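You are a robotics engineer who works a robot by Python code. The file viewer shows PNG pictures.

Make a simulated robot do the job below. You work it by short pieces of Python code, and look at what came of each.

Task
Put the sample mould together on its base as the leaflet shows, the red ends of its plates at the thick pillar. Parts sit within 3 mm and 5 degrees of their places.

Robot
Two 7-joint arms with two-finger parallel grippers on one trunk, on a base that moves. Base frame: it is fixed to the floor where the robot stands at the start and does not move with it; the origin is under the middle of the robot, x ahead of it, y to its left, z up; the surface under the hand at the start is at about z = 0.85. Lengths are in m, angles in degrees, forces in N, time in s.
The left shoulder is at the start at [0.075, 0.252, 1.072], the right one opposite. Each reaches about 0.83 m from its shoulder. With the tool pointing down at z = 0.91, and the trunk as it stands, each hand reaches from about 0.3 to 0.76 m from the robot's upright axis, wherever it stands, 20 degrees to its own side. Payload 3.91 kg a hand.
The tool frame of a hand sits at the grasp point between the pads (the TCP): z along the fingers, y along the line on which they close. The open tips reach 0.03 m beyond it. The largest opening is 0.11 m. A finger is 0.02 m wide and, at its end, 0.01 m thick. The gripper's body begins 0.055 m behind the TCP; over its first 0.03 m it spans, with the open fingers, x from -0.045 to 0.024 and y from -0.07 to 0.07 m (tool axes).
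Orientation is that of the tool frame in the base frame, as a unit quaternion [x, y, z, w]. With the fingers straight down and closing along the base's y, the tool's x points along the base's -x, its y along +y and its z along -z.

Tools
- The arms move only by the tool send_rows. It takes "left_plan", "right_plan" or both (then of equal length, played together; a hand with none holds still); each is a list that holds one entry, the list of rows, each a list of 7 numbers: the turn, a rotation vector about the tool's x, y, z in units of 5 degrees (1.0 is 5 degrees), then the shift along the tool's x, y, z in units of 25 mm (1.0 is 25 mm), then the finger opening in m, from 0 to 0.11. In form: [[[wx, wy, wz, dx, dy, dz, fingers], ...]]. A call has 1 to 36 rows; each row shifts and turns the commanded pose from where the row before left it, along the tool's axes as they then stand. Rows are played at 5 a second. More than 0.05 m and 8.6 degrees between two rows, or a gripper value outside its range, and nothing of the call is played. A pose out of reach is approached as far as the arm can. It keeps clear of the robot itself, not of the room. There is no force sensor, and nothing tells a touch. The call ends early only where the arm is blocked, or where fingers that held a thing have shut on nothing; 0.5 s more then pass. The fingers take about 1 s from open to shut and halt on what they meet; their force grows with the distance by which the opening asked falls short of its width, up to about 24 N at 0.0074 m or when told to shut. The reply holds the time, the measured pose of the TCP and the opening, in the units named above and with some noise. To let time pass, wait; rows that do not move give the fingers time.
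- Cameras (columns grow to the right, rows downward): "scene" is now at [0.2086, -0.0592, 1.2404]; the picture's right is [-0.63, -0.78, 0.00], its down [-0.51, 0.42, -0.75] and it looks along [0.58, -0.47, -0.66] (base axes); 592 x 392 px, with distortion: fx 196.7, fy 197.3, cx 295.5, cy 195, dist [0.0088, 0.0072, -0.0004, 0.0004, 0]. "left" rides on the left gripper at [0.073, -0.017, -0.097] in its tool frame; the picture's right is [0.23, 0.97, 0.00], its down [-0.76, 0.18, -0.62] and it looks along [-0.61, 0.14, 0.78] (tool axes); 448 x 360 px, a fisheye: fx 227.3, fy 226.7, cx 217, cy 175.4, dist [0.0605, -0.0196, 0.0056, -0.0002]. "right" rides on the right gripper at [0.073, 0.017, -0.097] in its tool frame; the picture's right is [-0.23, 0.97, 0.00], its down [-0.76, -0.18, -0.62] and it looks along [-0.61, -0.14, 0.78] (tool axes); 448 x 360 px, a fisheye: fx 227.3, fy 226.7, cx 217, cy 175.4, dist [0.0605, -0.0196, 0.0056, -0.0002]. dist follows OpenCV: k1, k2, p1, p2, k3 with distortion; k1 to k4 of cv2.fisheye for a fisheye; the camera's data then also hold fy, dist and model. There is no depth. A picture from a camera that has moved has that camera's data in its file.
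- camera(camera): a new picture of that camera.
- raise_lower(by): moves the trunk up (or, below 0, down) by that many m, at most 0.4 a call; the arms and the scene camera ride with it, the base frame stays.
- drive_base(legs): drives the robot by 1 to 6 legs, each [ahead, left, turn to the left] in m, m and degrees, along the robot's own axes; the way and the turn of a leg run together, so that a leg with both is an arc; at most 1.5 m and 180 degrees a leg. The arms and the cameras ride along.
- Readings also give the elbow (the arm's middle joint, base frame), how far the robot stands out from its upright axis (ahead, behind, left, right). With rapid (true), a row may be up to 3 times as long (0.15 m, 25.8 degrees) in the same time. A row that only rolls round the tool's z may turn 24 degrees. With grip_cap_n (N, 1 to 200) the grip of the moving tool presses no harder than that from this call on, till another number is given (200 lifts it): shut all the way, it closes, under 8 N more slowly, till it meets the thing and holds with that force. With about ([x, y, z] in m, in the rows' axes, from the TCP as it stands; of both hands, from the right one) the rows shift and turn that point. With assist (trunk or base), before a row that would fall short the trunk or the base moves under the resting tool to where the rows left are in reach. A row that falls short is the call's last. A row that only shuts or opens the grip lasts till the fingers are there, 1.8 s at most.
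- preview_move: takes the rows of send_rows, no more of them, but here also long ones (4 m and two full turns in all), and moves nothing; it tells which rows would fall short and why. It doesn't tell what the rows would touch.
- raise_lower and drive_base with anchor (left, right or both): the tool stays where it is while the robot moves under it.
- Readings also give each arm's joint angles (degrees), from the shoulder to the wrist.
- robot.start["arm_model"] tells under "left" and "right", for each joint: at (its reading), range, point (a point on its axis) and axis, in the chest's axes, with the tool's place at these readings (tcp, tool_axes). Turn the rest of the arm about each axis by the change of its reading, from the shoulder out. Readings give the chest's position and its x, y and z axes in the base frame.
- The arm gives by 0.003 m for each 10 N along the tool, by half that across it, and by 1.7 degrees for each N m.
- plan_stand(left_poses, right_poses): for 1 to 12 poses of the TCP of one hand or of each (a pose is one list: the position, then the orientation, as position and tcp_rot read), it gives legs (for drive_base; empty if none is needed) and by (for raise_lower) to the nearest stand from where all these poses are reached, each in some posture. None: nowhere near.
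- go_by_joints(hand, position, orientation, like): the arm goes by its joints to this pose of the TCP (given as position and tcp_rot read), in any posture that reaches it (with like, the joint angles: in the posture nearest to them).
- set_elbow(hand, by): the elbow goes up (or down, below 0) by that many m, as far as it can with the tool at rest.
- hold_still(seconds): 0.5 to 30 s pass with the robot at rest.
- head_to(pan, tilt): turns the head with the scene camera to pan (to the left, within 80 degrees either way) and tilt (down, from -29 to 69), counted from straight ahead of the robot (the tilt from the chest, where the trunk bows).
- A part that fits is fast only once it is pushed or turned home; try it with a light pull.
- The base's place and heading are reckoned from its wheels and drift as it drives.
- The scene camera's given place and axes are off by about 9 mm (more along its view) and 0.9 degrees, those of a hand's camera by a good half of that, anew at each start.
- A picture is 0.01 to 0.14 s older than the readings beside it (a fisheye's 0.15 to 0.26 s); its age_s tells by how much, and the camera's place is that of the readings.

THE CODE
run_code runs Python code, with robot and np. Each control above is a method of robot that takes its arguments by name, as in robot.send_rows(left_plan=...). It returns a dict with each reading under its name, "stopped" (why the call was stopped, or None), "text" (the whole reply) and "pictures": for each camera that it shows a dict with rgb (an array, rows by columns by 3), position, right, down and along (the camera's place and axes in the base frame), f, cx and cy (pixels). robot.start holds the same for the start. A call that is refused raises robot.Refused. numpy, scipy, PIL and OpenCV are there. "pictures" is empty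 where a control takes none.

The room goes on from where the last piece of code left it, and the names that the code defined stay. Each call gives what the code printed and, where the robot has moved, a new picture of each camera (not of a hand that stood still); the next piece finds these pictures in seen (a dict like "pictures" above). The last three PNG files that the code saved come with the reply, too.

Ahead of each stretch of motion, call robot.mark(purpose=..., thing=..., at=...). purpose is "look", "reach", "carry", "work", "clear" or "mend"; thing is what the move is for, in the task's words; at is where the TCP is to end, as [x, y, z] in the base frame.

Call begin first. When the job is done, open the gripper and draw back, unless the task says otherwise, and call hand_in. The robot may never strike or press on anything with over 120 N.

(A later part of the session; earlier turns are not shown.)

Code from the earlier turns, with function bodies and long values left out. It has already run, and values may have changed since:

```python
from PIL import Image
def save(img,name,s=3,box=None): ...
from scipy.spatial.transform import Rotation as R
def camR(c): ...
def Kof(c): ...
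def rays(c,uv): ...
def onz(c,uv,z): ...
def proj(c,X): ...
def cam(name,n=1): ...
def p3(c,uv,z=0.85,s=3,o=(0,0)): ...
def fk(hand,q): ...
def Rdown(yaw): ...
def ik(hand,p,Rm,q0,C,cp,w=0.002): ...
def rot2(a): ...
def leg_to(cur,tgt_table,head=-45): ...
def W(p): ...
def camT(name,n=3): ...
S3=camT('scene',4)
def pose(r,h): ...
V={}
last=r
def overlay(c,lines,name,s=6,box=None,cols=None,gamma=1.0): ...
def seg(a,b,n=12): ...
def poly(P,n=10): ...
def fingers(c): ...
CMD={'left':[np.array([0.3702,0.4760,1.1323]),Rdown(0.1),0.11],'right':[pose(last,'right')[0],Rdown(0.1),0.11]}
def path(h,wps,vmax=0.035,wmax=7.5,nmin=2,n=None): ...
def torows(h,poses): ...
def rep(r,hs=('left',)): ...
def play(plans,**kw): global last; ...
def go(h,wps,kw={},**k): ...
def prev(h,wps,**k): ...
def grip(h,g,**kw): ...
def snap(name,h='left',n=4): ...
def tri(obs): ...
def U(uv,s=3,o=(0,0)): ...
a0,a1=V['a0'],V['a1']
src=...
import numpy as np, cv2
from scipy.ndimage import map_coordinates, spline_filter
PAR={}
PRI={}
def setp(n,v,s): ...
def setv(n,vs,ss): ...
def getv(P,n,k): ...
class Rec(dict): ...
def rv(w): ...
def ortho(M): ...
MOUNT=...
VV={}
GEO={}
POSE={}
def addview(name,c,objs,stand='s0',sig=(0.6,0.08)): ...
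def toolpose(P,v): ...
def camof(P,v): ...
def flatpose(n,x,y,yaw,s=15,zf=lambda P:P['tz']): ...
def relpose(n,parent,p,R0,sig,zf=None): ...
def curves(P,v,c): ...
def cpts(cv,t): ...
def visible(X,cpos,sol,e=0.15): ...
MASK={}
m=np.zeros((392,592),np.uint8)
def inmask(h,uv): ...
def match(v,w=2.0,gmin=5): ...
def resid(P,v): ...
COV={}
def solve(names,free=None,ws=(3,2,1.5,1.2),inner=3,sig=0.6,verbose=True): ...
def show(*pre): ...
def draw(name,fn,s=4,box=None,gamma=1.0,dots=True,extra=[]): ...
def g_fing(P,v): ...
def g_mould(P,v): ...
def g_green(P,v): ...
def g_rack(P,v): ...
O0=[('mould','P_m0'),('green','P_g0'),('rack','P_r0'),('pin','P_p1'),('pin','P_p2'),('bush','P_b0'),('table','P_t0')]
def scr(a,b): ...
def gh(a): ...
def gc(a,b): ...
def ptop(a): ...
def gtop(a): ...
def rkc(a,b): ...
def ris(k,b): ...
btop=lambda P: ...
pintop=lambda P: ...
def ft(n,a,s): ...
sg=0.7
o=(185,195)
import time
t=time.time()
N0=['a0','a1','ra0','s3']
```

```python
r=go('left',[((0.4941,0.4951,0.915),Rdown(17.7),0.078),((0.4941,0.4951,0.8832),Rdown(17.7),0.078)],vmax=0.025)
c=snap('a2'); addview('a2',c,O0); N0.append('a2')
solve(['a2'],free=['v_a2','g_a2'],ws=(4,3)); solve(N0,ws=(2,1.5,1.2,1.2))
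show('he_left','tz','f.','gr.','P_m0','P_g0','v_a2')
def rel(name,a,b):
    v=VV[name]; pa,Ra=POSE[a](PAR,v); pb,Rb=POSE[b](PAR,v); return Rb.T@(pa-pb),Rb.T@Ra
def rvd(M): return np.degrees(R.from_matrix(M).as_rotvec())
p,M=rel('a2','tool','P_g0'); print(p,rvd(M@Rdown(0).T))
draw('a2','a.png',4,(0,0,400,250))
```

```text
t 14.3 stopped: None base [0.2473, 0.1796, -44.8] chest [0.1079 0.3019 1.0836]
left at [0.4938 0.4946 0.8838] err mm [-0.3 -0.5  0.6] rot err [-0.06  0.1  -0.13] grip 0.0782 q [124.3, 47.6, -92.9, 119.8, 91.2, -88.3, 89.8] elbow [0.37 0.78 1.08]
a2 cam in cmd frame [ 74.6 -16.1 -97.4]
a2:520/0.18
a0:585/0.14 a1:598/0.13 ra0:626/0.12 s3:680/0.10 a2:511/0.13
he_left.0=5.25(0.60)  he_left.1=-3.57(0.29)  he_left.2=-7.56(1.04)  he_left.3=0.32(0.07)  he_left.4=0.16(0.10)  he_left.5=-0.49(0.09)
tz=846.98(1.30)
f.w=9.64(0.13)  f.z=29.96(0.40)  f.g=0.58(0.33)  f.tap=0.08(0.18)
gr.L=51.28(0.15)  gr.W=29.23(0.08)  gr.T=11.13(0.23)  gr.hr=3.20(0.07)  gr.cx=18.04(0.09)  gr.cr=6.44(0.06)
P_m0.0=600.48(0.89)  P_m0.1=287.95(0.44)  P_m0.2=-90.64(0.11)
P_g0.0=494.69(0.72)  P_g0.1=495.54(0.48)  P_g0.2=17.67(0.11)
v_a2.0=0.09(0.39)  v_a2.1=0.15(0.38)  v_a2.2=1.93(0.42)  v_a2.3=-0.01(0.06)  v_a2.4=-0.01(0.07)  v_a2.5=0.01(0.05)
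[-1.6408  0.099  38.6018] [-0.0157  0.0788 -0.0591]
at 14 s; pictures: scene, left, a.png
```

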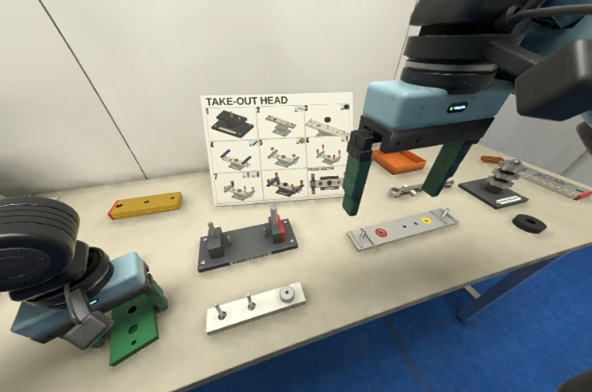

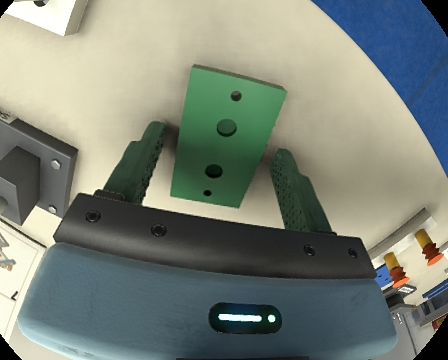

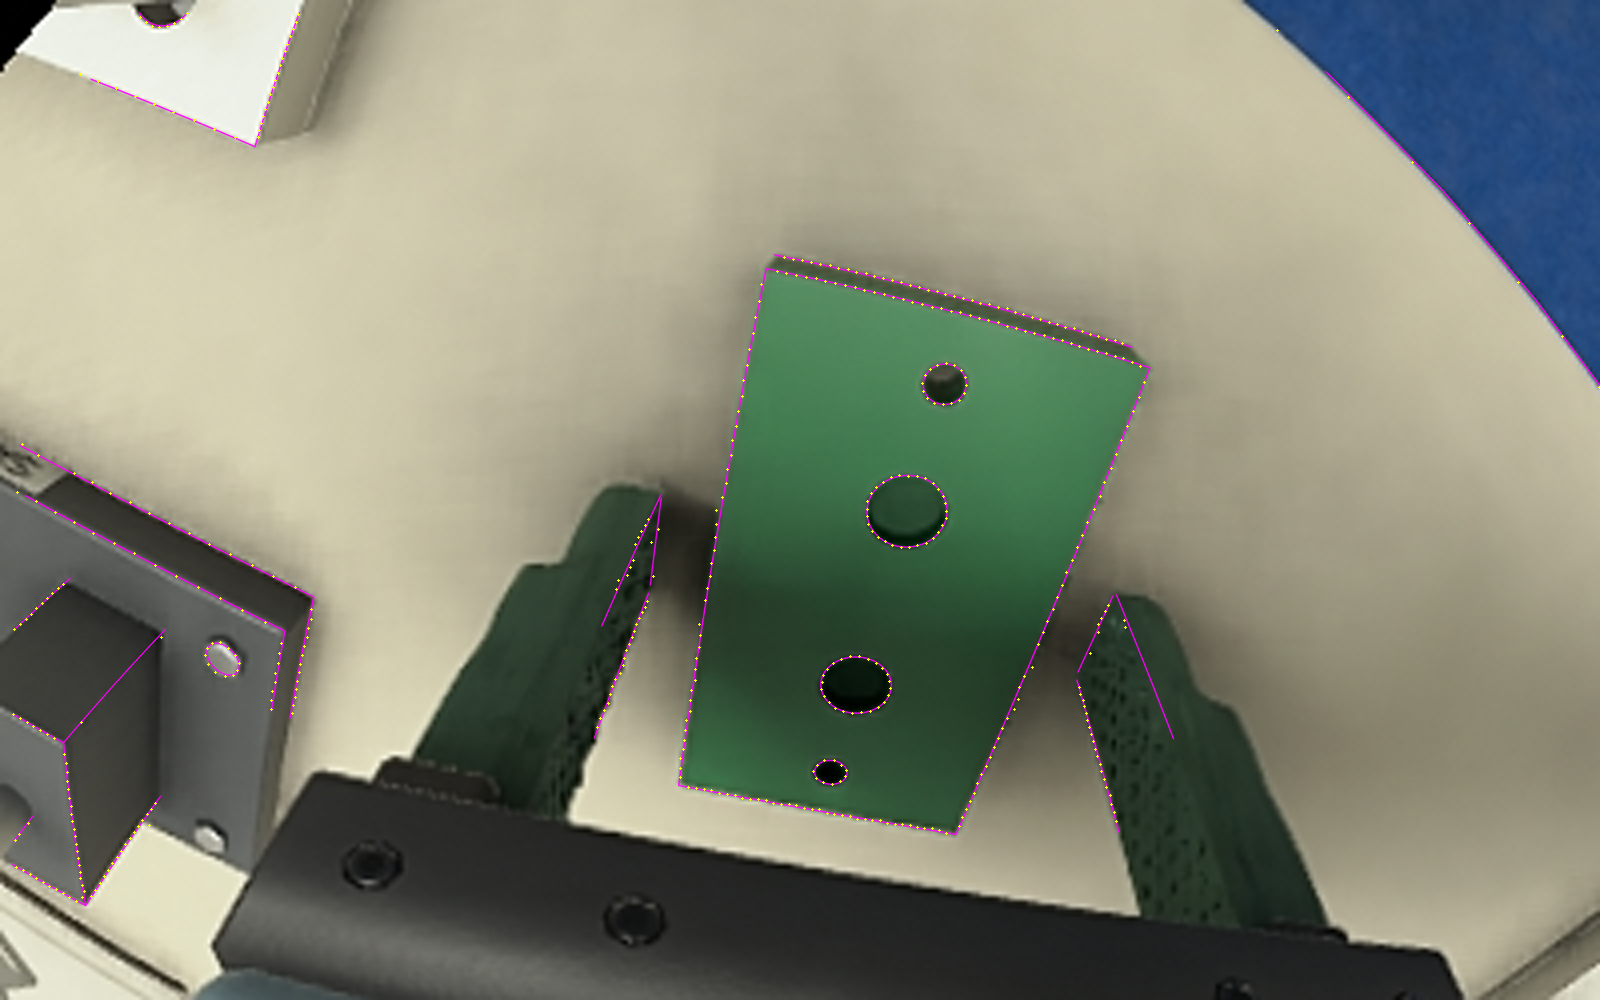

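```python
c=snap('a2b'); addview('a2b',c,O0)
for i in range(6): PAR['v_a2b.%d'%i]=PAR['v_a2.%d'%i]
solve(['a2b'],free=['v_a2b','g_a2b'],ws=(4,3,2,1.2))
for n in ('a2','a2b'):
    p,M=rel(n,'tool','P_g0'); print(p,rvd(M@Rdown(0).T),VV[n]['p'],VV[n]['c']['position'])
d=abs(V['a2']['rgb'].astype(float)-c['rgb']); save(np.clip(d*5,0,255),'a.png',2)
a=robot.camera(camera='left')['pictures']['left']; b=robot.camera(camera='left')['pictures']['left']; print(a['age_s'],b['age_s'],np.std(a['rgb'].astype(float)-b['rgb']))
```

```text
a2b cam in cmd frame [ 74.6 -16.1 -97.4]
a2b:509/0.12
[-1.6408  0.099  38.6018] [-0.0157  0.0788 -0.0591] [493.0064 494.9869 883.6527] [0.4279 0.4571 0.9806]
[-1.6377  0.0987 38.5968] [-0.0159  0.0786 -0.0596] [493.0064 494.9869 883.6527] [0.4279 0.4571 0.9806]
0.234 0.234 2.0933349130490617
at 14 s; pictures: a.png
```

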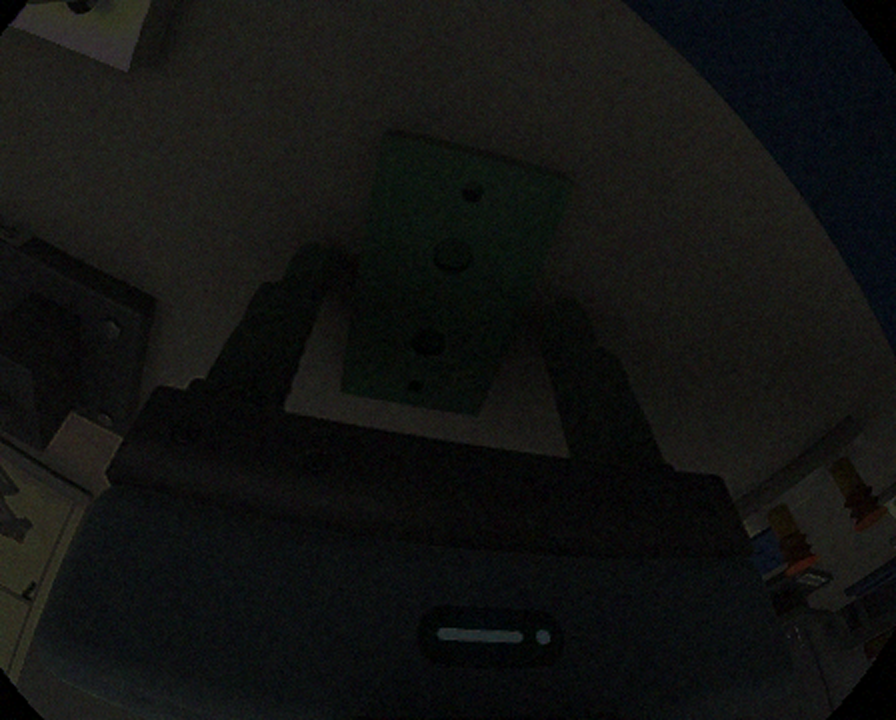

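```python
def settle(s=0.5,hs=('left',)):
    global last
    last=robot.hold_still(seconds=s); rep(last,hs)
settle()
c=snap('a2b'); addview('a2b',c,O0)
solve(['a2b'],free=['v_a2b','g_a2b'],ws=(5,4,3,2,1.2))
for n in ('a2','a2b'):
    p,M=rel(n,'tool','P_g0'); print(p,rvd(M@Rdown(0).T),VV[n]['p'],VV[n]['c']['position'])
d=abs(V['a2']['rgb'].astype(float)-c['rgb']); save(np.clip(d*5,0,255),'a.png',2)
```

```text
t 14.8 stopped: None base [0.2473, 0.1796, -44.8] chest [0.1079 0.3019 1.0836]
left at [0.4938 0.4946 0.8841] err mm [-0.3 -0.5  0.9] rot err [-0.06  0.1  -0.13] grip 0.0782 q [124.3, 47.6, -92.9, 119.9, 91.2, -88.3, 89.8] elbow [0.37 0.78 1.08]
a2b cam in cmd frame [ 74.6 -16.  -97.7]
a2b:506/0.13
[-1.6408  0.099  38.6018] [-0.0157  0.0788 -0.0591] [493.0064 494.9869 883.6527] [0.4279 0.4571 0.9806]
[-1.8816  0.258  34.6883] [-0.0042  0.1034 -0.0787] [493.0035 494.9917 883.9621] [0.4279 0.4571 0.9809]
at 15 s; pictures: scene, a.png
```

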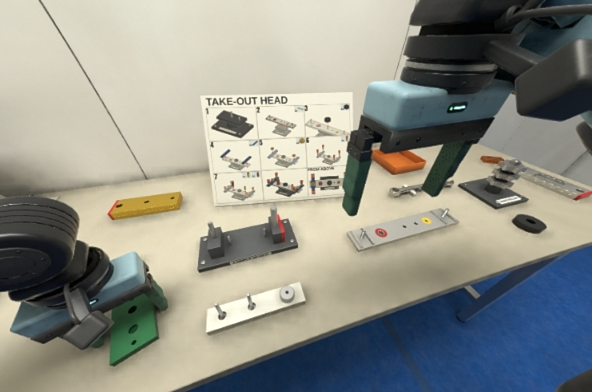

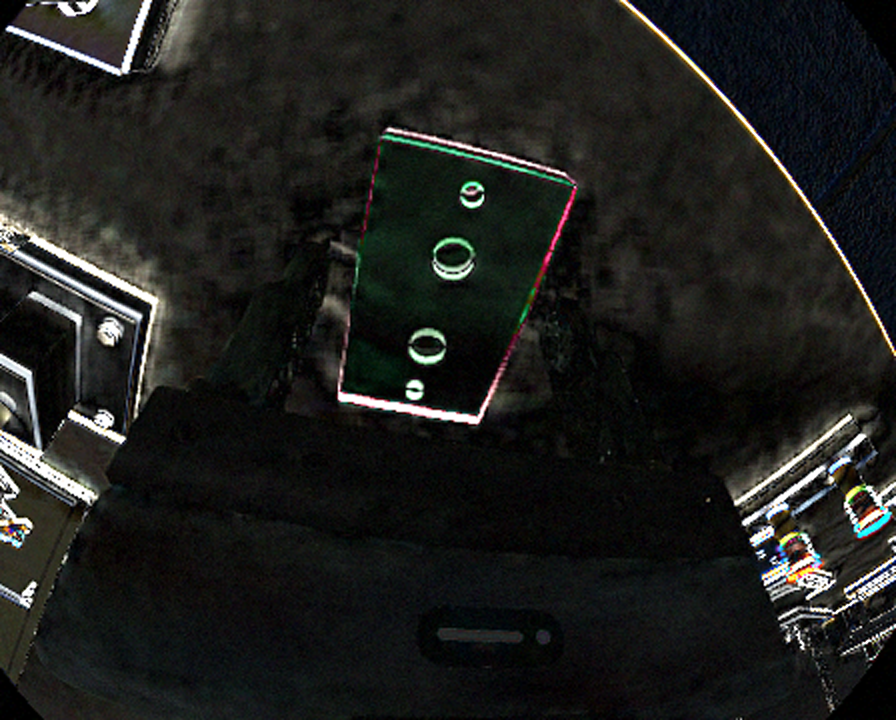

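```python
def loosen(n,s=(6,1)):
    for i in range(6): PRI['v_%s.%d'%(n,i)]=(0,s[i//3])
loosen('a1'); loosen('a2'); PRI['g_a1']=(81.1,2); N0=['a0','a1','ra0','s3','a2b']
solve(N0,ws=(2,1.5,1.2,1.2))
show('he_left','he_right','tz','f.','gr.','m.','P_m0','P_g0','v_a2b','v_a1','v_a0','g_')
p,M=rel('a2b','tool','P_g0'); print(p,rvd(M@Rdown(0).T))
```

```text
a0:568/0.13 a1:598/0.13 ra0:627/0.12 s3:679/0.10 a2b:505/0.12
he_left.0=5.26(0.62)  he_left.1=-3.45(0.31)  he_left.2=-7.22(1.07)  he_left.3=0.33(0.07)  he_left.4=0.11(0.11)  he_left.5=-0.45(0.10)
he_right.0=-7.25(0.53)  he_right.1=-0.02(0.32)  he_right.2=16.84(0.91)  he_right.3=-0.07(0.09)  he_right.4=-0.28(0.14)  he_right.5=0.21(0.10)
tz=849.43(1.34)
f.w=9.63(0.13)  f.z=29.98(0.40)  f.g=0.42(0.36)  f.tap=0.06(0.18)
gr.L=51.00(0.15)  gr.W=29.07(0.09)  gr.T=11.15(0.22)  gr.hr=3.19(0.08)  gr.cx=17.96(0.09)  gr.cr=6.39(0.05)
m.L=109.30(0.25)  m.W=44.29(0.15)  m.T=12.29(0.19)  m.r0=55.47(0.21)  m.r1=81.62(0.20)  m.rW=28.82(0.15)  m.rH=36.30(0.18)  m.px=66.01(0.21)  m.pr1=4.94(0.11)  m.pr2=7.24(0.31)  m.pH=81.99(0.59)  m.gx=40.01(0.14)  m.gr=2.61(0.27)  m.gH=28.14(0.88)  m.sx=97.83(0.25)  m.sy=31.88(0.22)  m.sr=3.94(0.13)  m.sH=2.86(0.25)  m.red=0.01(1.50)
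P_m0.0=599.88(0.95)  P_m0.1=288.13(0.48)  P_m0.2=-90.66(0.11)
P_g0.0=494.49(0.80)  P_g0.1=494.74(0.54)  P_g0.2=17.70(0.11)
v_a2b.0=-0.08(0.47)  v_a2b.1=-0.39(0.47)  v_a2b.2=-0.41(0.50)  v_a2b.3=0.01(0.07)  v_a2b.4=0.03(0.07)  v_a2b.5=0.03(0.06)
v_a1.0=0.23(0.55)  v_a1.1=-1.05(0.50)  v_a1.2=-0.69(0.51)  v_a1.3=-0.05(0.11)  v_a1.4=-0.05(0.15)  v_a1.5=0.09(0.07)
v_a0.0=-0.06(0.49)  v_a0.1=-0.07(0.48)  v_a0.2=0.57(0.51)  v_a0.3=-0.04(0.07)  v_a0.4=-0.03(0.07)  v_a0.5=-0.01(0.06)
g_a0=110.14(0.25)  g_a1=81.74(0.26)  g_ra0=110.06(0.28)  g_a2=78.01(0.21)  g_a2b=78.16(0.23)
[-1.5293  0.3459 34.1241] [-0.01    0.1024 -0.0685]
at 15 s; pictures: none, as the robot has not moved
```

```python
r=grip('left',0.0)
assert 0.05<r['left_grip_width']<0.062
robot.mark(purpose='carry',thing='green plate',at=W((0.600,0.2895,0.896)))
wp=[((0.4941,0.4951,0.915),Rdown(17.7),0),((0.515,0.445,1.0),Rdown(-18),0),((0.597,0.296,1.0),Rdown(-88),0),((0.600,0.2897,0.975),Rdown(-90.66),0),((0.600,0.2897,0.938),Rdown(-90.66),0)]
prev('left',wp)
r=go('left',wp); settle()
c=snap('a3'); save(c['rgb'],'a.png',3)
```

```text
t 15.8 stopped: None base [0.2473, 0.1796, -44.8] chest [0.1078 0.302  1.0836]
left at [0.4937 0.4947 0.8841] err mm [-0.4 -0.4  0.9] rot err [-0.16  0.04 -0.13] grip 0.0575 q [124.3, 47.6, -92.9, 119.9, 91.2, -88.3, 89.8] elbow [0.37 0.78 1.08]
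19 rows: every row is in reach
t 20.0 stopped: None base [0.2473, 0.1796, -44.8] chest [0.108  0.3012 1.0837]
left at [0.5995 0.2896 0.9381] err mm [-0.5 -0.1  0.1] rot err [0.04 0.11 0.07] grip 0.0575 q [125.9, 6.6, -86.4, 74.4, 93.1, -95.1, -22.5] elbow [0.45 0.56 1.1 ]
t 20.5 stopped: None base [0.2473, 0.1796, -44.8] chest [0.108  0.3013 1.0837]
left at [0.5994 0.2898 0.9385] err mm [-0.6  0.1  0.5] rot err [0.04 0.11 0.22] grip 0.0575 q [125.9, 6.6, -86.4, 74.4, 93.1, -95.2, -22.5] elbow [0.45 0.56 1.1 ]
a3 cam in cmd frame [ 72.7 -18.  -97.5]
at 20 s; pictures: scene, left, a.png
```

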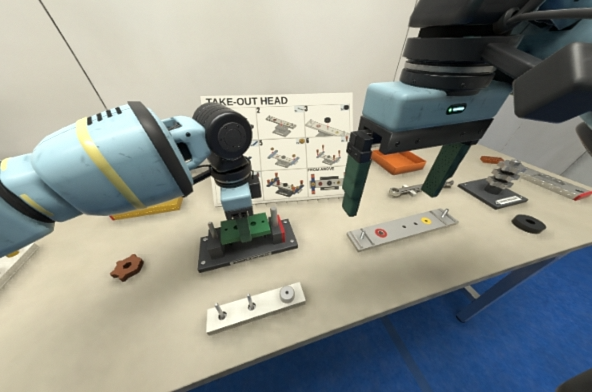

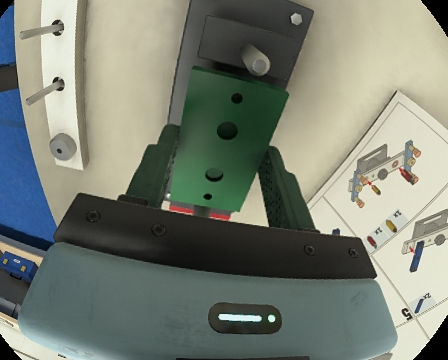

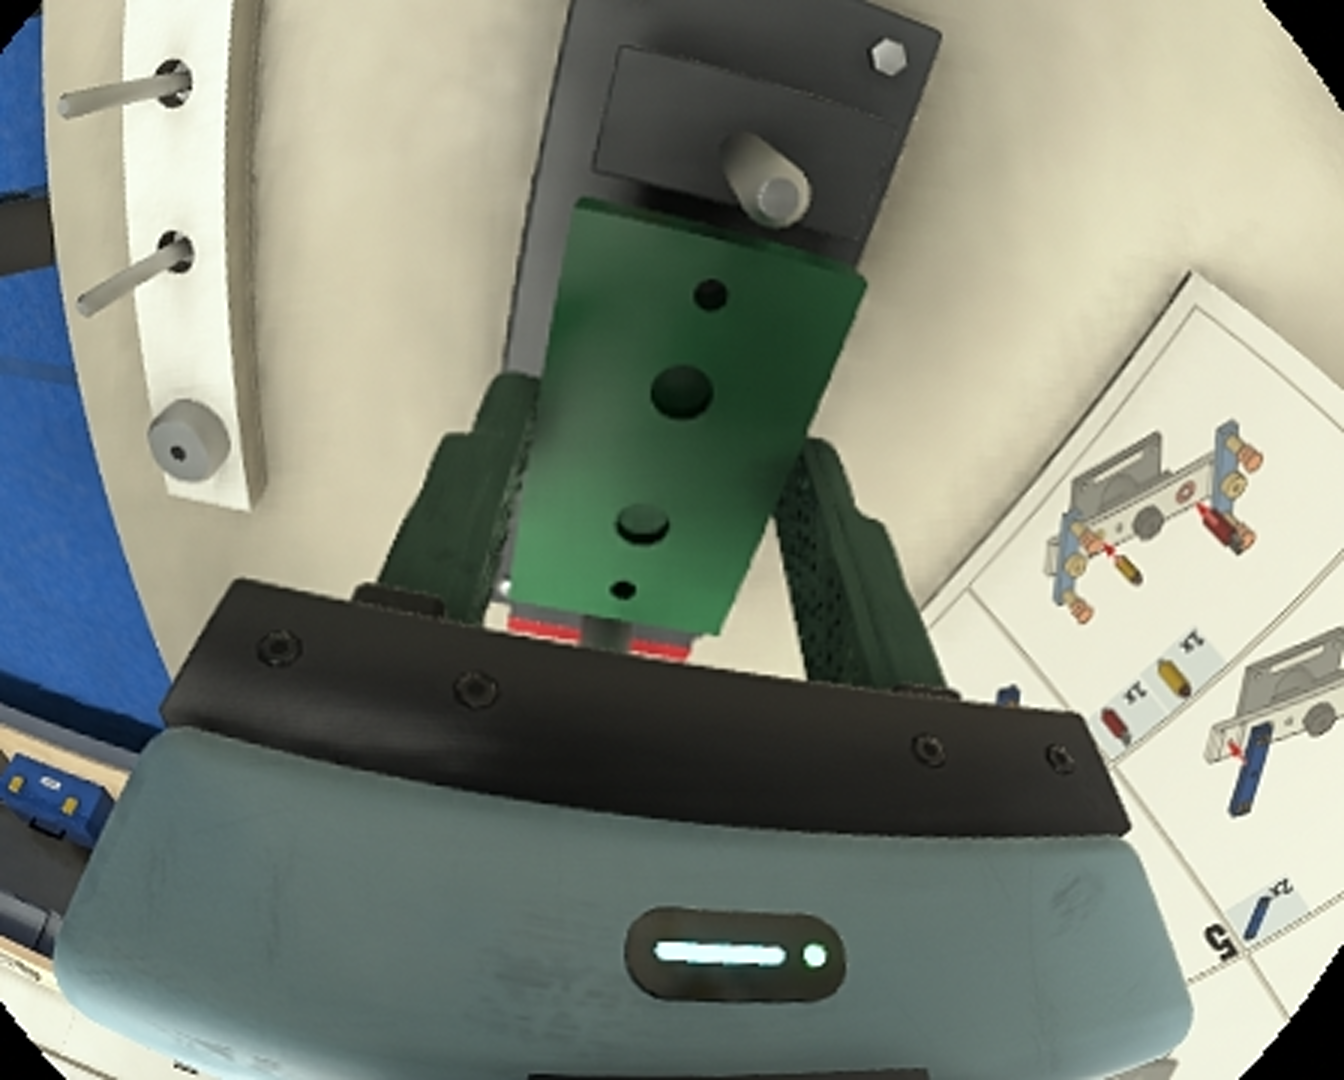

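```python
setp('m.ch',1.8,1); setp('pin.ch',0.8,0.6)
def g_mould(P,v):
    m=lambda k:P['m.'+k]
    o=[('box','base',-m('L'),m('L'),-m('W'),m('W'),-m('T'),0,'tb'),('box','r1',-m('r1'),-m('r0'),-m('rW'),m('rW'),0,m('rH'),'tv'),('box','r2',m('r0'),m('r1'),-m('rW'),m('rW'),0,m('rH'),'tv'),
       ('cyl','p1',-m('px'),0,m('pr1'),m('rH'),m('pH')-3,'v'),('cyl','p2',m('px'),0,m('pr2'),m('rH'),m('pH')-3,'v'),('cyl','g1',-m('gx'),0,m('gr'),0,m('gH')-2,'v'),('cyl','g2',m('gx'),0,m('gr'),0,m('gH')-2,'v'),
       ('cir','pt1',-m('px'),0,m('pr1')-m('ch'),m('pH'))]
    o+=[('cir','s%d%d'%(a,b),a*m('sx'),b*m('sy'),m('sr'),m('sH')) for a in (-1,1) for b in (-1,1)]
    return o
GEO['mould']=g_mould
GEO['pin']=lambda P,v:[('cyl','s',0,0,P['pin.r'],12,P['pin.H']-1,'v'),('cir','t',0,0,P['pin.r']-P['pin.ch'],P['pin.H'])]
p,M=rel('a2b','P_g0','tool'); p[1]=0
relpose('H_g','tool',p,M,[0.7,0.7,0.7,0.7,0.7,0.7])
O1=[o_ for o_ in O0 if o_[0]!='green']
addview('a3',c,O1+[('green','H_g')]); N0.append('a3')
solve(['a3'],free=['v_a3','g_a3','H_g'],ws=(4,3,2)); solve(N0,ws=(2.5,2,1.5,1.2,1.2))
show('he_left','tz','f.','gr.','m.','pin','rk','P_m0','v_a2b','v_a3','H_g','P_p1','P_p2')
p,M=rel('a3','H_g','P_m0'); print('plate in mould frame',p,rvd(M))
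draw('a3','a.png',5,(0,0,330,230),gamma=0.7)
```

```text
a3:742/0.18
a0:567/0.14 a1:605/0.14 ra0:634/0.13 s3:684/0.11 a2b:507/0.13 a3:741/0.13
he_left.0=5.50(0.33)  he_left.1=-3.46(0.23)  he_left.2=-7.32(0.54)  he_left.3=0.34(0.06)  he_left.4=0.05(0.07)  he_left.5=-0.44(0.08)
tz=849.90(0.69)
f.w=9.67(0.11)  f.z=30.04(0.37)  f.g=0.60(0.18)  f.tap=0.07(0.17)
gr.L=51.00(0.13)  gr.W=29.05(0.07)  gr.T=11.11(0.20)  gr.hr=3.21(0.06)  gr.cx=17.94(0.07)  gr.cr=6.39(0.04)
m.L=109.31(0.20)  m.W=44.39(0.12)  m.T=12.29(0.18)  m.r0=55.34(0.16)  m.r1=81.60(0.16)  m.rW=28.89(0.10)  m.rH=36.28(0.16)  m.px=65.85(0.16)  m.pr1=4.97(0.07)  m.pr2=7.36(0.24)  m.pH=82.50(0.36)  m.gx=40.01(0.12)  m.gr=2.57(0.26)  m.gH=28.10(0.87)  m.sx=97.79(0.21)  m.sy=32.00(0.16)  m.sr=4.07(0.10)  m.sH=2.98(0.21)  m.red=0.01(1.50)  m.ch=2.02(0.10)
pin.r=2.92(0.06)  pin.H=55.43(0.37)  pin.ch=1.12(0.20)
rk.L=84.91(0.16)  rk.W=18.08(0.06)  rk.T=15.93(0.20)  rk.x1=-59.87(0.20)  rk.x2=-9.99(0.21)  rk.x3=55.00(0.00)  rk.hr=6.72(0.08)
P_m0.0=599.71(0.46)  P_m0.1=288.17(0.38)  P_m0.2=-90.70(0.09)
v_a2b.0=-0.09(0.40)  v_a2b.1=-0.32(0.43)  v_a2b.2=-0.25(0.41)  v_a2b.3=0.02(0.06)  v_a2b.4=0.03(0.07)  v_a2b.5=0.04(0.05)
v_a3.0=0.24(0.43)  v_a3.1=-0.10(0.42)  v_a3.2=-0.06(0.38)  v_a3.3=-0.01(0.07)  v_a3.4=0.03(0.06)  v_a3.5=-0.00(0.06)
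H_g.0=-1.39(0.30)  H_g.1=0.01(0.12)  H_g.2=33.93(0.52)  H_g.3=0.08(0.38)  H_g.4=0.01(0.21)  H_g.5=0.03(0.13)
P_p1.0=-59.77(0.18)  P_p1.1=-0.22(0.21)  P_p1.2=4.00(0.00)  P_p1.3=0.00(0.00)  P_p1.4=0.00(0.00)  P_p1.5=0.00(0.00)
P_p2.0=-9.99(0.18)  P_p2.1=-0.04(0.21)  P_p2.2=4.00(0.00)  P_p2.3=0.00(0.00)  P_p2.4=0.00(0.00)  P_p2.5=0.00(0.00)
plate in mould frame [ 0.0108 -0.3304 42.3048] [-0.1896 -0.0878  0.2553]
at 20 s; pictures: a.png
```

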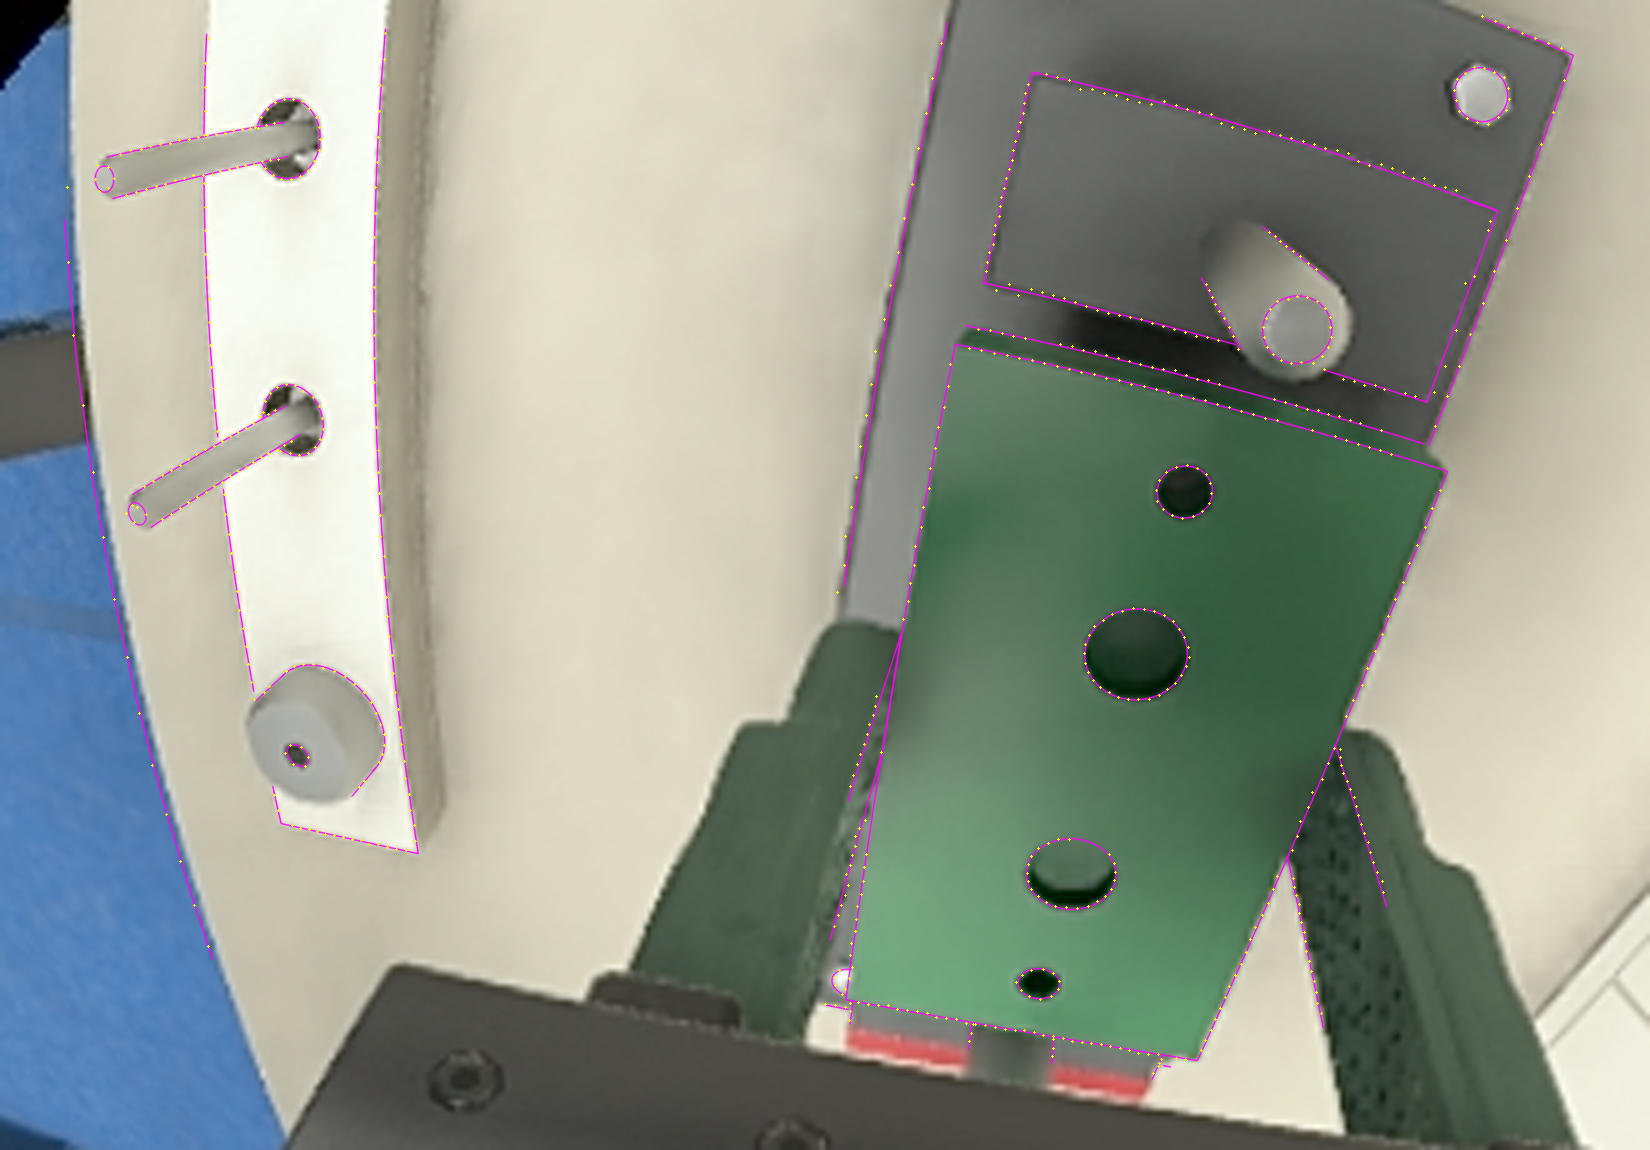

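```python
def aim(name,held,frame,tp,tR=np.eye(3),tilt=True,yaw=True):
    """command pose that brings 'held' to (tp,tR) in 'frame', from the state of view 'name'"""
    v=VV[name]; ph,Rh=POSE[held](PAR,v); pf,Rf=POSE[frame](PAR,v); pt,Rt_=toolpose(PAR,v)
    w=rvd(Rf@tR@Rh.T)*np.array([tilt,tilt,yaw],float); dR=rv(w)
    pn=pf+Rf@np.array(tp,float)+dR@(pt-ph)
    return v['c']['cp']+(pn-pt)/1000, dR@v['c']['cR']
def look(name,objs,h='left',free=[],ws=(4,3,2,1.5,1.2),wait=True,sig=(0.6,0.08)):
    if wait: settle(hs=(h,))
    c=snap(name,h); addview(name,c,objs,sig=sig); solve([name],free=['v_'+name,'g_'+name]+list(free),ws=ws); show('v_'+name+'.'); return c
def copypose(new,old,parent,sig):
    v=[x for x in VV.values() if any(o_[1]==old for o_ in x['objs'])][-1]; p,M=rel(v['name'],old,parent); relpose(new,parent,p,M,sig)
def prel(name,a,b): p,M=rel(name,a,b); print(a,'in',b,p.round(2),rvd(M).round(2))
A=aim('a3','H_g','P_m0',(0,0,33),yaw=0.8,tilt=0.5); B=aim('a3','H_g','P_m0',(0,0,18),yaw=0.8,tilt=0.5)
r=go('left',[A+(0,),B+(0,)],vmax=0.006)
copypose('H_g2','H_g','tool',[1,1,3,2,2,1])
c=look('a4',O1+[('green','H_g2')],free=['H_g2']); show('H_g2'); prel('a4','H_g2','P_m0')
draw('a4','a.png',5,(0,0,330,230),gamma=0.7)
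```

```text
t 21.9 stopped: None base [0.2473, 0.1796, -44.8] chest [0.108  0.3013 1.0837]
left at [0.5993 0.2886 0.9146] err mm [-0.9 -1.   0.9] rot err [ 0.15  0.26 -0.09] grip 0.0575 q [123.6, 6.8, -87.4, 74.8, 91.2, -93.4, -22.8] elbow [0.46 0.56 1.09]
t 22.4 stopped: None base [0.2473, 0.1796, -44.8] chest [0.108  0.3013 1.0837]
left at [0.5993 0.2887 0.9145] err mm [-1.  -1.   0.8] rot err [ 0.15  0.26 -0.09] grip 0.0575 q [123.6, 6.8, -87.4, 74.9, 91.2, -93.4, -22.8] elbow [0.46 0.56 1.09]
a4 cam in cmd frame [ 73.  -17.4 -97.9]
a4:675/0.15
v_a4.0=0.64(0.05)  v_a4.1=0.43(0.05)  v_a4.2=-0.57(0.12)  v_a4.3=-0.08(0.05)  v_a4.4=0.04(0.04)  v_a4.5=0.02(0.02)
H_g2.0=-1.38(0.21)  H_g2.1=0.02(0.11)  H_g2.2=33.83(0.35)  H_g2.3=-0.19(0.40)  H_g2.4=-0.11(0.27)  H_g2.5=-0.02(0.12)
H_g2 in P_m0 [-0.1   0.2  17.91] [-0.01 -0.17 -0.2 ]
at 22 s; pictures: scene, left, a.png
```

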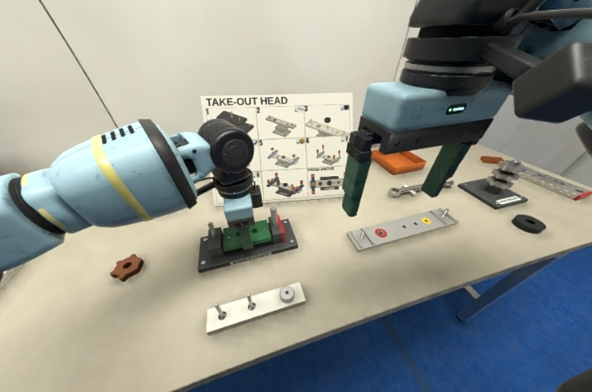

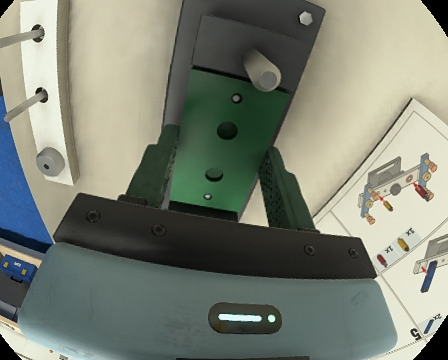

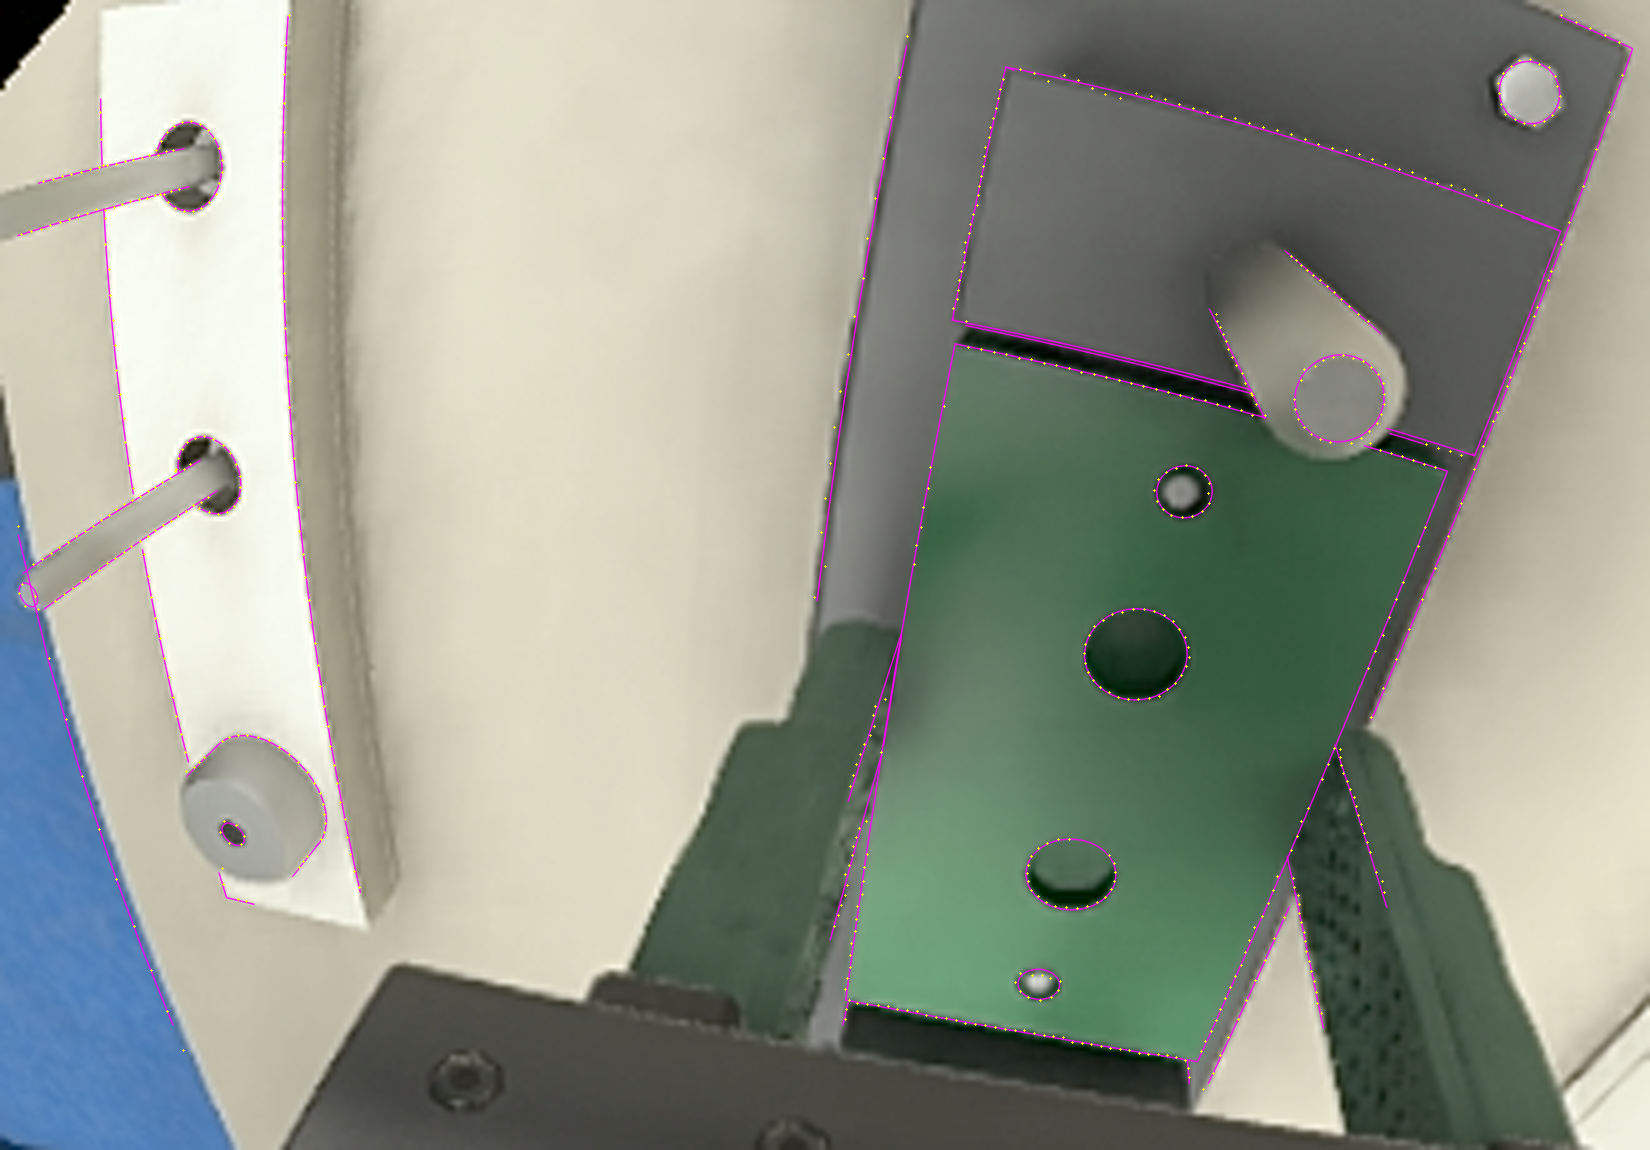

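```python
B=aim('a4','H_g2','P_m0',(0,0,-0.5),yaw=0.5,tilt=0)
r=go('left',[B+(0,)],vmax=0.008)
robot.mark(purpose='clear',thing='green plate',at=W((0.600,0.2895,0.95)))
r=grip('left',0.074)
def wpos(pn,loc=(0,0,0)): p,M=POSE[pn](PAR,None); return (p+M@np.array(loc,float))/1000
p2=wpos('P_p2'); print(p2)
Rm_=Rdown(-90.8); cp_=CMD['left'][0].copy()
robot.mark(purpose='reach',thing='ejector pin',at=W((p2[0],p2[1],0.919)))
wp=[((cp_[0],cp_[1],0.925),Rm_,0.074),((0.55,0.293,0.962),Rm_,0.06),((p2[0]+0.012,p2[1],0.962),Rm_,0.036),((p2[0],p2[1],0.945),Rm_,0.034),((p2[0],p2[1],0.919),Rm_,0.030)]
prev('left',wp); r=go('left',wp,vmax=0.03)
relpose('M_g','P_m0',(0,0,0),np.eye(3),[1,1,1,0.5,0.5,1])
O2=O1+[('green','M_g')]
c=look('a5',O2,free=['M_g']); show('M_g'); prel('a5','P_p2','tool')
draw('a5','a.png',4,(0,0,448,260),gamma=0.8)
```

```text
t 23.5 stopped: None base [0.2473, 0.1796, -44.8] chest [0.1068 0.3017 1.0837]
left at [0.5998 0.2906 0.8978] err mm [-0.3  1.   2.5] rot err [ 0.15  0.26 -0.19] grip 0.0575 q [121.9, 6.9, -88.0, 75.2, 89.9, -92.2, -22.7] elbow [0.46 0.56 1.08]
t 24.1 stopped: None base [0.2473, 0.1796, -44.8] chest [0.1073 0.3019 1.0836]
left at [0.5989 0.2901 0.8959] err mm [-1.2  0.5  0.6] rot err [ 0.15  0.26 -0.19] grip 0.0737 q [121.8, 7.0, -88.1, 75.3, 89.7, -92.0, -22.7] elbow [0.46 0.56 1.08]
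[0.4503 0.2998 0.8539]
9 rows: every row is in reach
t 26.7 stopped: None base [0.2473, 0.1796, -44.8] chest [0.1073 0.3019 1.0835]
left at [0.4493 0.3011 0.9197] err mm [-1.   1.3  0.7] rot err [ 0.04  0.11 -0.15] grip 0.029 q [124.5, 14.6, -86.4, 110.8, 94.2, -93.1, 5.4] elbow [0.46 0.61 1.09]
t 27.2 stopped: None base [0.2473, 0.1796, -44.8] chest [0.1073 0.3019 1.0835]
left at [0.4494 0.3012 0.9196] err mm [-0.8  1.4  0.6] rot err [ 0.04  0.11 -0.15] grip 0.029 q [124.5, 14.6, -86.4, 110.8, 94.2, -93.1, 5.4] elbow [0.46 0.61 1.09]
a5 cam in cmd frame [ 72.8 -18.1 -98.1]
a5:701/0.15
v_a5.0=0.63(0.06)  v_a5.1=-0.24(0.08)  v_a5.2=-0.68(0.14)  v_a5.3=-0.05(0.06)  v_a5.4=0.01(0.06)  v_a5.5=-0.03(0.03)
M_g.0=-0.26(0.30)  M_g.1=-0.14(0.48)  M_g.2=1.26(0.43)  M_g.3=0.04(0.22)  M_g.4=-0.01(0.26)  M_g.5=-0.24(0.29)
P_p2 in tool [-0.35  0.56 65.24] [  -0.4  -179.98    0.15]
at 27 s; pictures: scene, left, a.png
```

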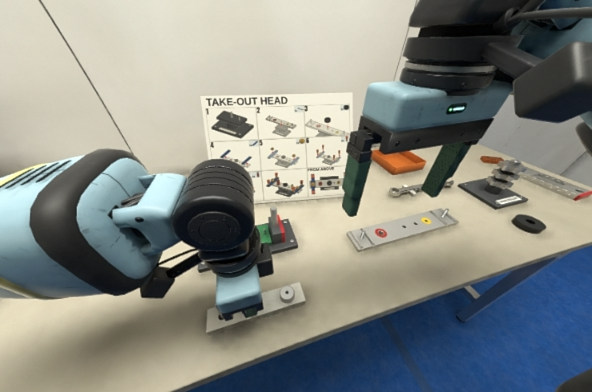

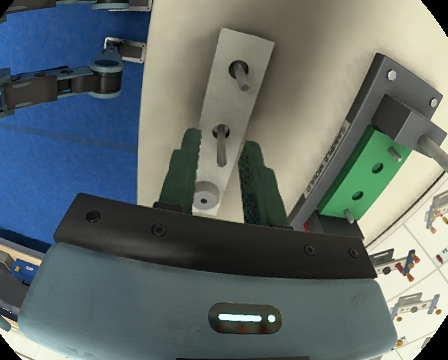

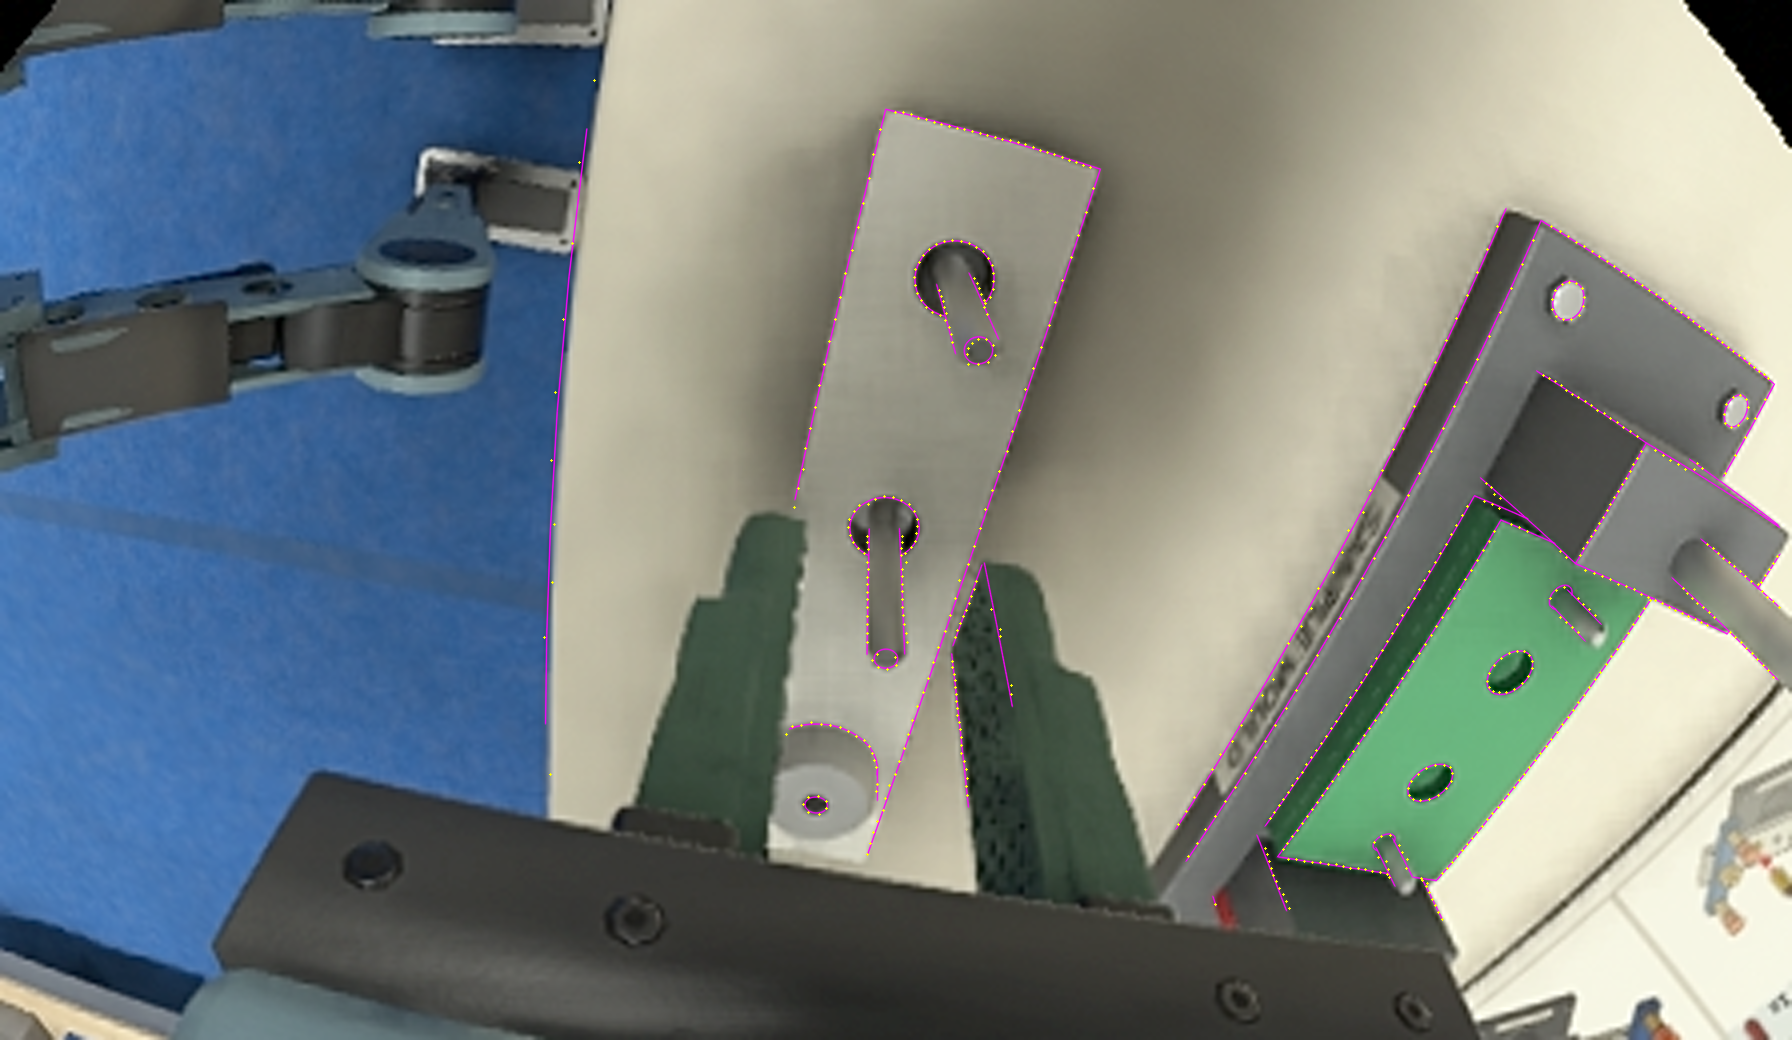

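```python
def center(name,obj,h='left',loc=(0,0,0),ax=(1,1,0)):
    p,M=rel(name,obj,'tool'); d=(p+M@np.array(loc,float))*np.array(ax); return CMD[h][0]+CMD[h][1]@d/1000
pc=center('a5','P_p2',loc=(0,0,45))
r=play({'left':[(pc,CMD['left'][1],0.02),(pc,CMD['left'][1],0.0)]})
assert 0.002<r['left_grip_width']<0.008
tg=wpos('M_g',(18,0,0)); print(tg)
robot.mark(purpose='carry',thing='ejector pin',at=W((tg[0],tg[1],0.934)))
wp=[((pc[0],pc[1],0.945),Rm_,0),((pc[0]+0.02,pc[1]-0.004,0.963),Rm_,0),((tg[0]-0.015,tg[1]+0.003,0.963),Rm_,0),((tg[0],tg[1],0.950),Rm_,0)]
r=go('left',wp,vmax=0.025); settle()
c=snap('a6'); save(c['rgb'],'a.png',3); save(c['rgb'],'b.png',12,(180,85,270,185))
```

```text
t 28.2 stopped: None base [0.2473, 0.1796, -44.8] chest [0.1073 0.3019 1.0835]
left at [0.4499 0.3009 0.9194] err mm [-0.8  1.5  0.4] rot err [ 0.04  0.11 -0.15] grip 0.0048 q [124.5, 14.6, -86.4, 110.6, 94.2, -93.1, 5.3] elbow [0.45 0.61 1.09]
[0.5993 0.2704 0.8635]
t 30.7 stopped: None base [0.2473, 0.1796, -44.8] chest [0.1068 0.3029 1.0846]
left at [0.5988 0.2703 0.9507] err mm [-0.5 -0.2  0.7] rot err [ 0.04  0.11 -0.15] grip 0.0048 q [126.2, 3.1, -85.2, 70.8, 92.8, -96.3, -23.0] elbow [0.46 0.54 1.1 ]
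t 31.2 stopped: None base [0.2473, 0.1796, -44.8] chest [0.1067 0.303  1.0846]
left at [0.5987 0.2705 0.9509] err mm [-0.6  0.   0.9] rot err [ 0.04  0.11 -0.15] grip 0.0048 q [126.2, 3.2, -85.2, 70.8, 92.8, -96.4, -22.9] elbow [0.46 0.54 1.1 ]
a6 cam in cmd frame [ 73.6 -17.3 -97.2]
at 31 s; pictures: scene, left, a.png, b.png
```

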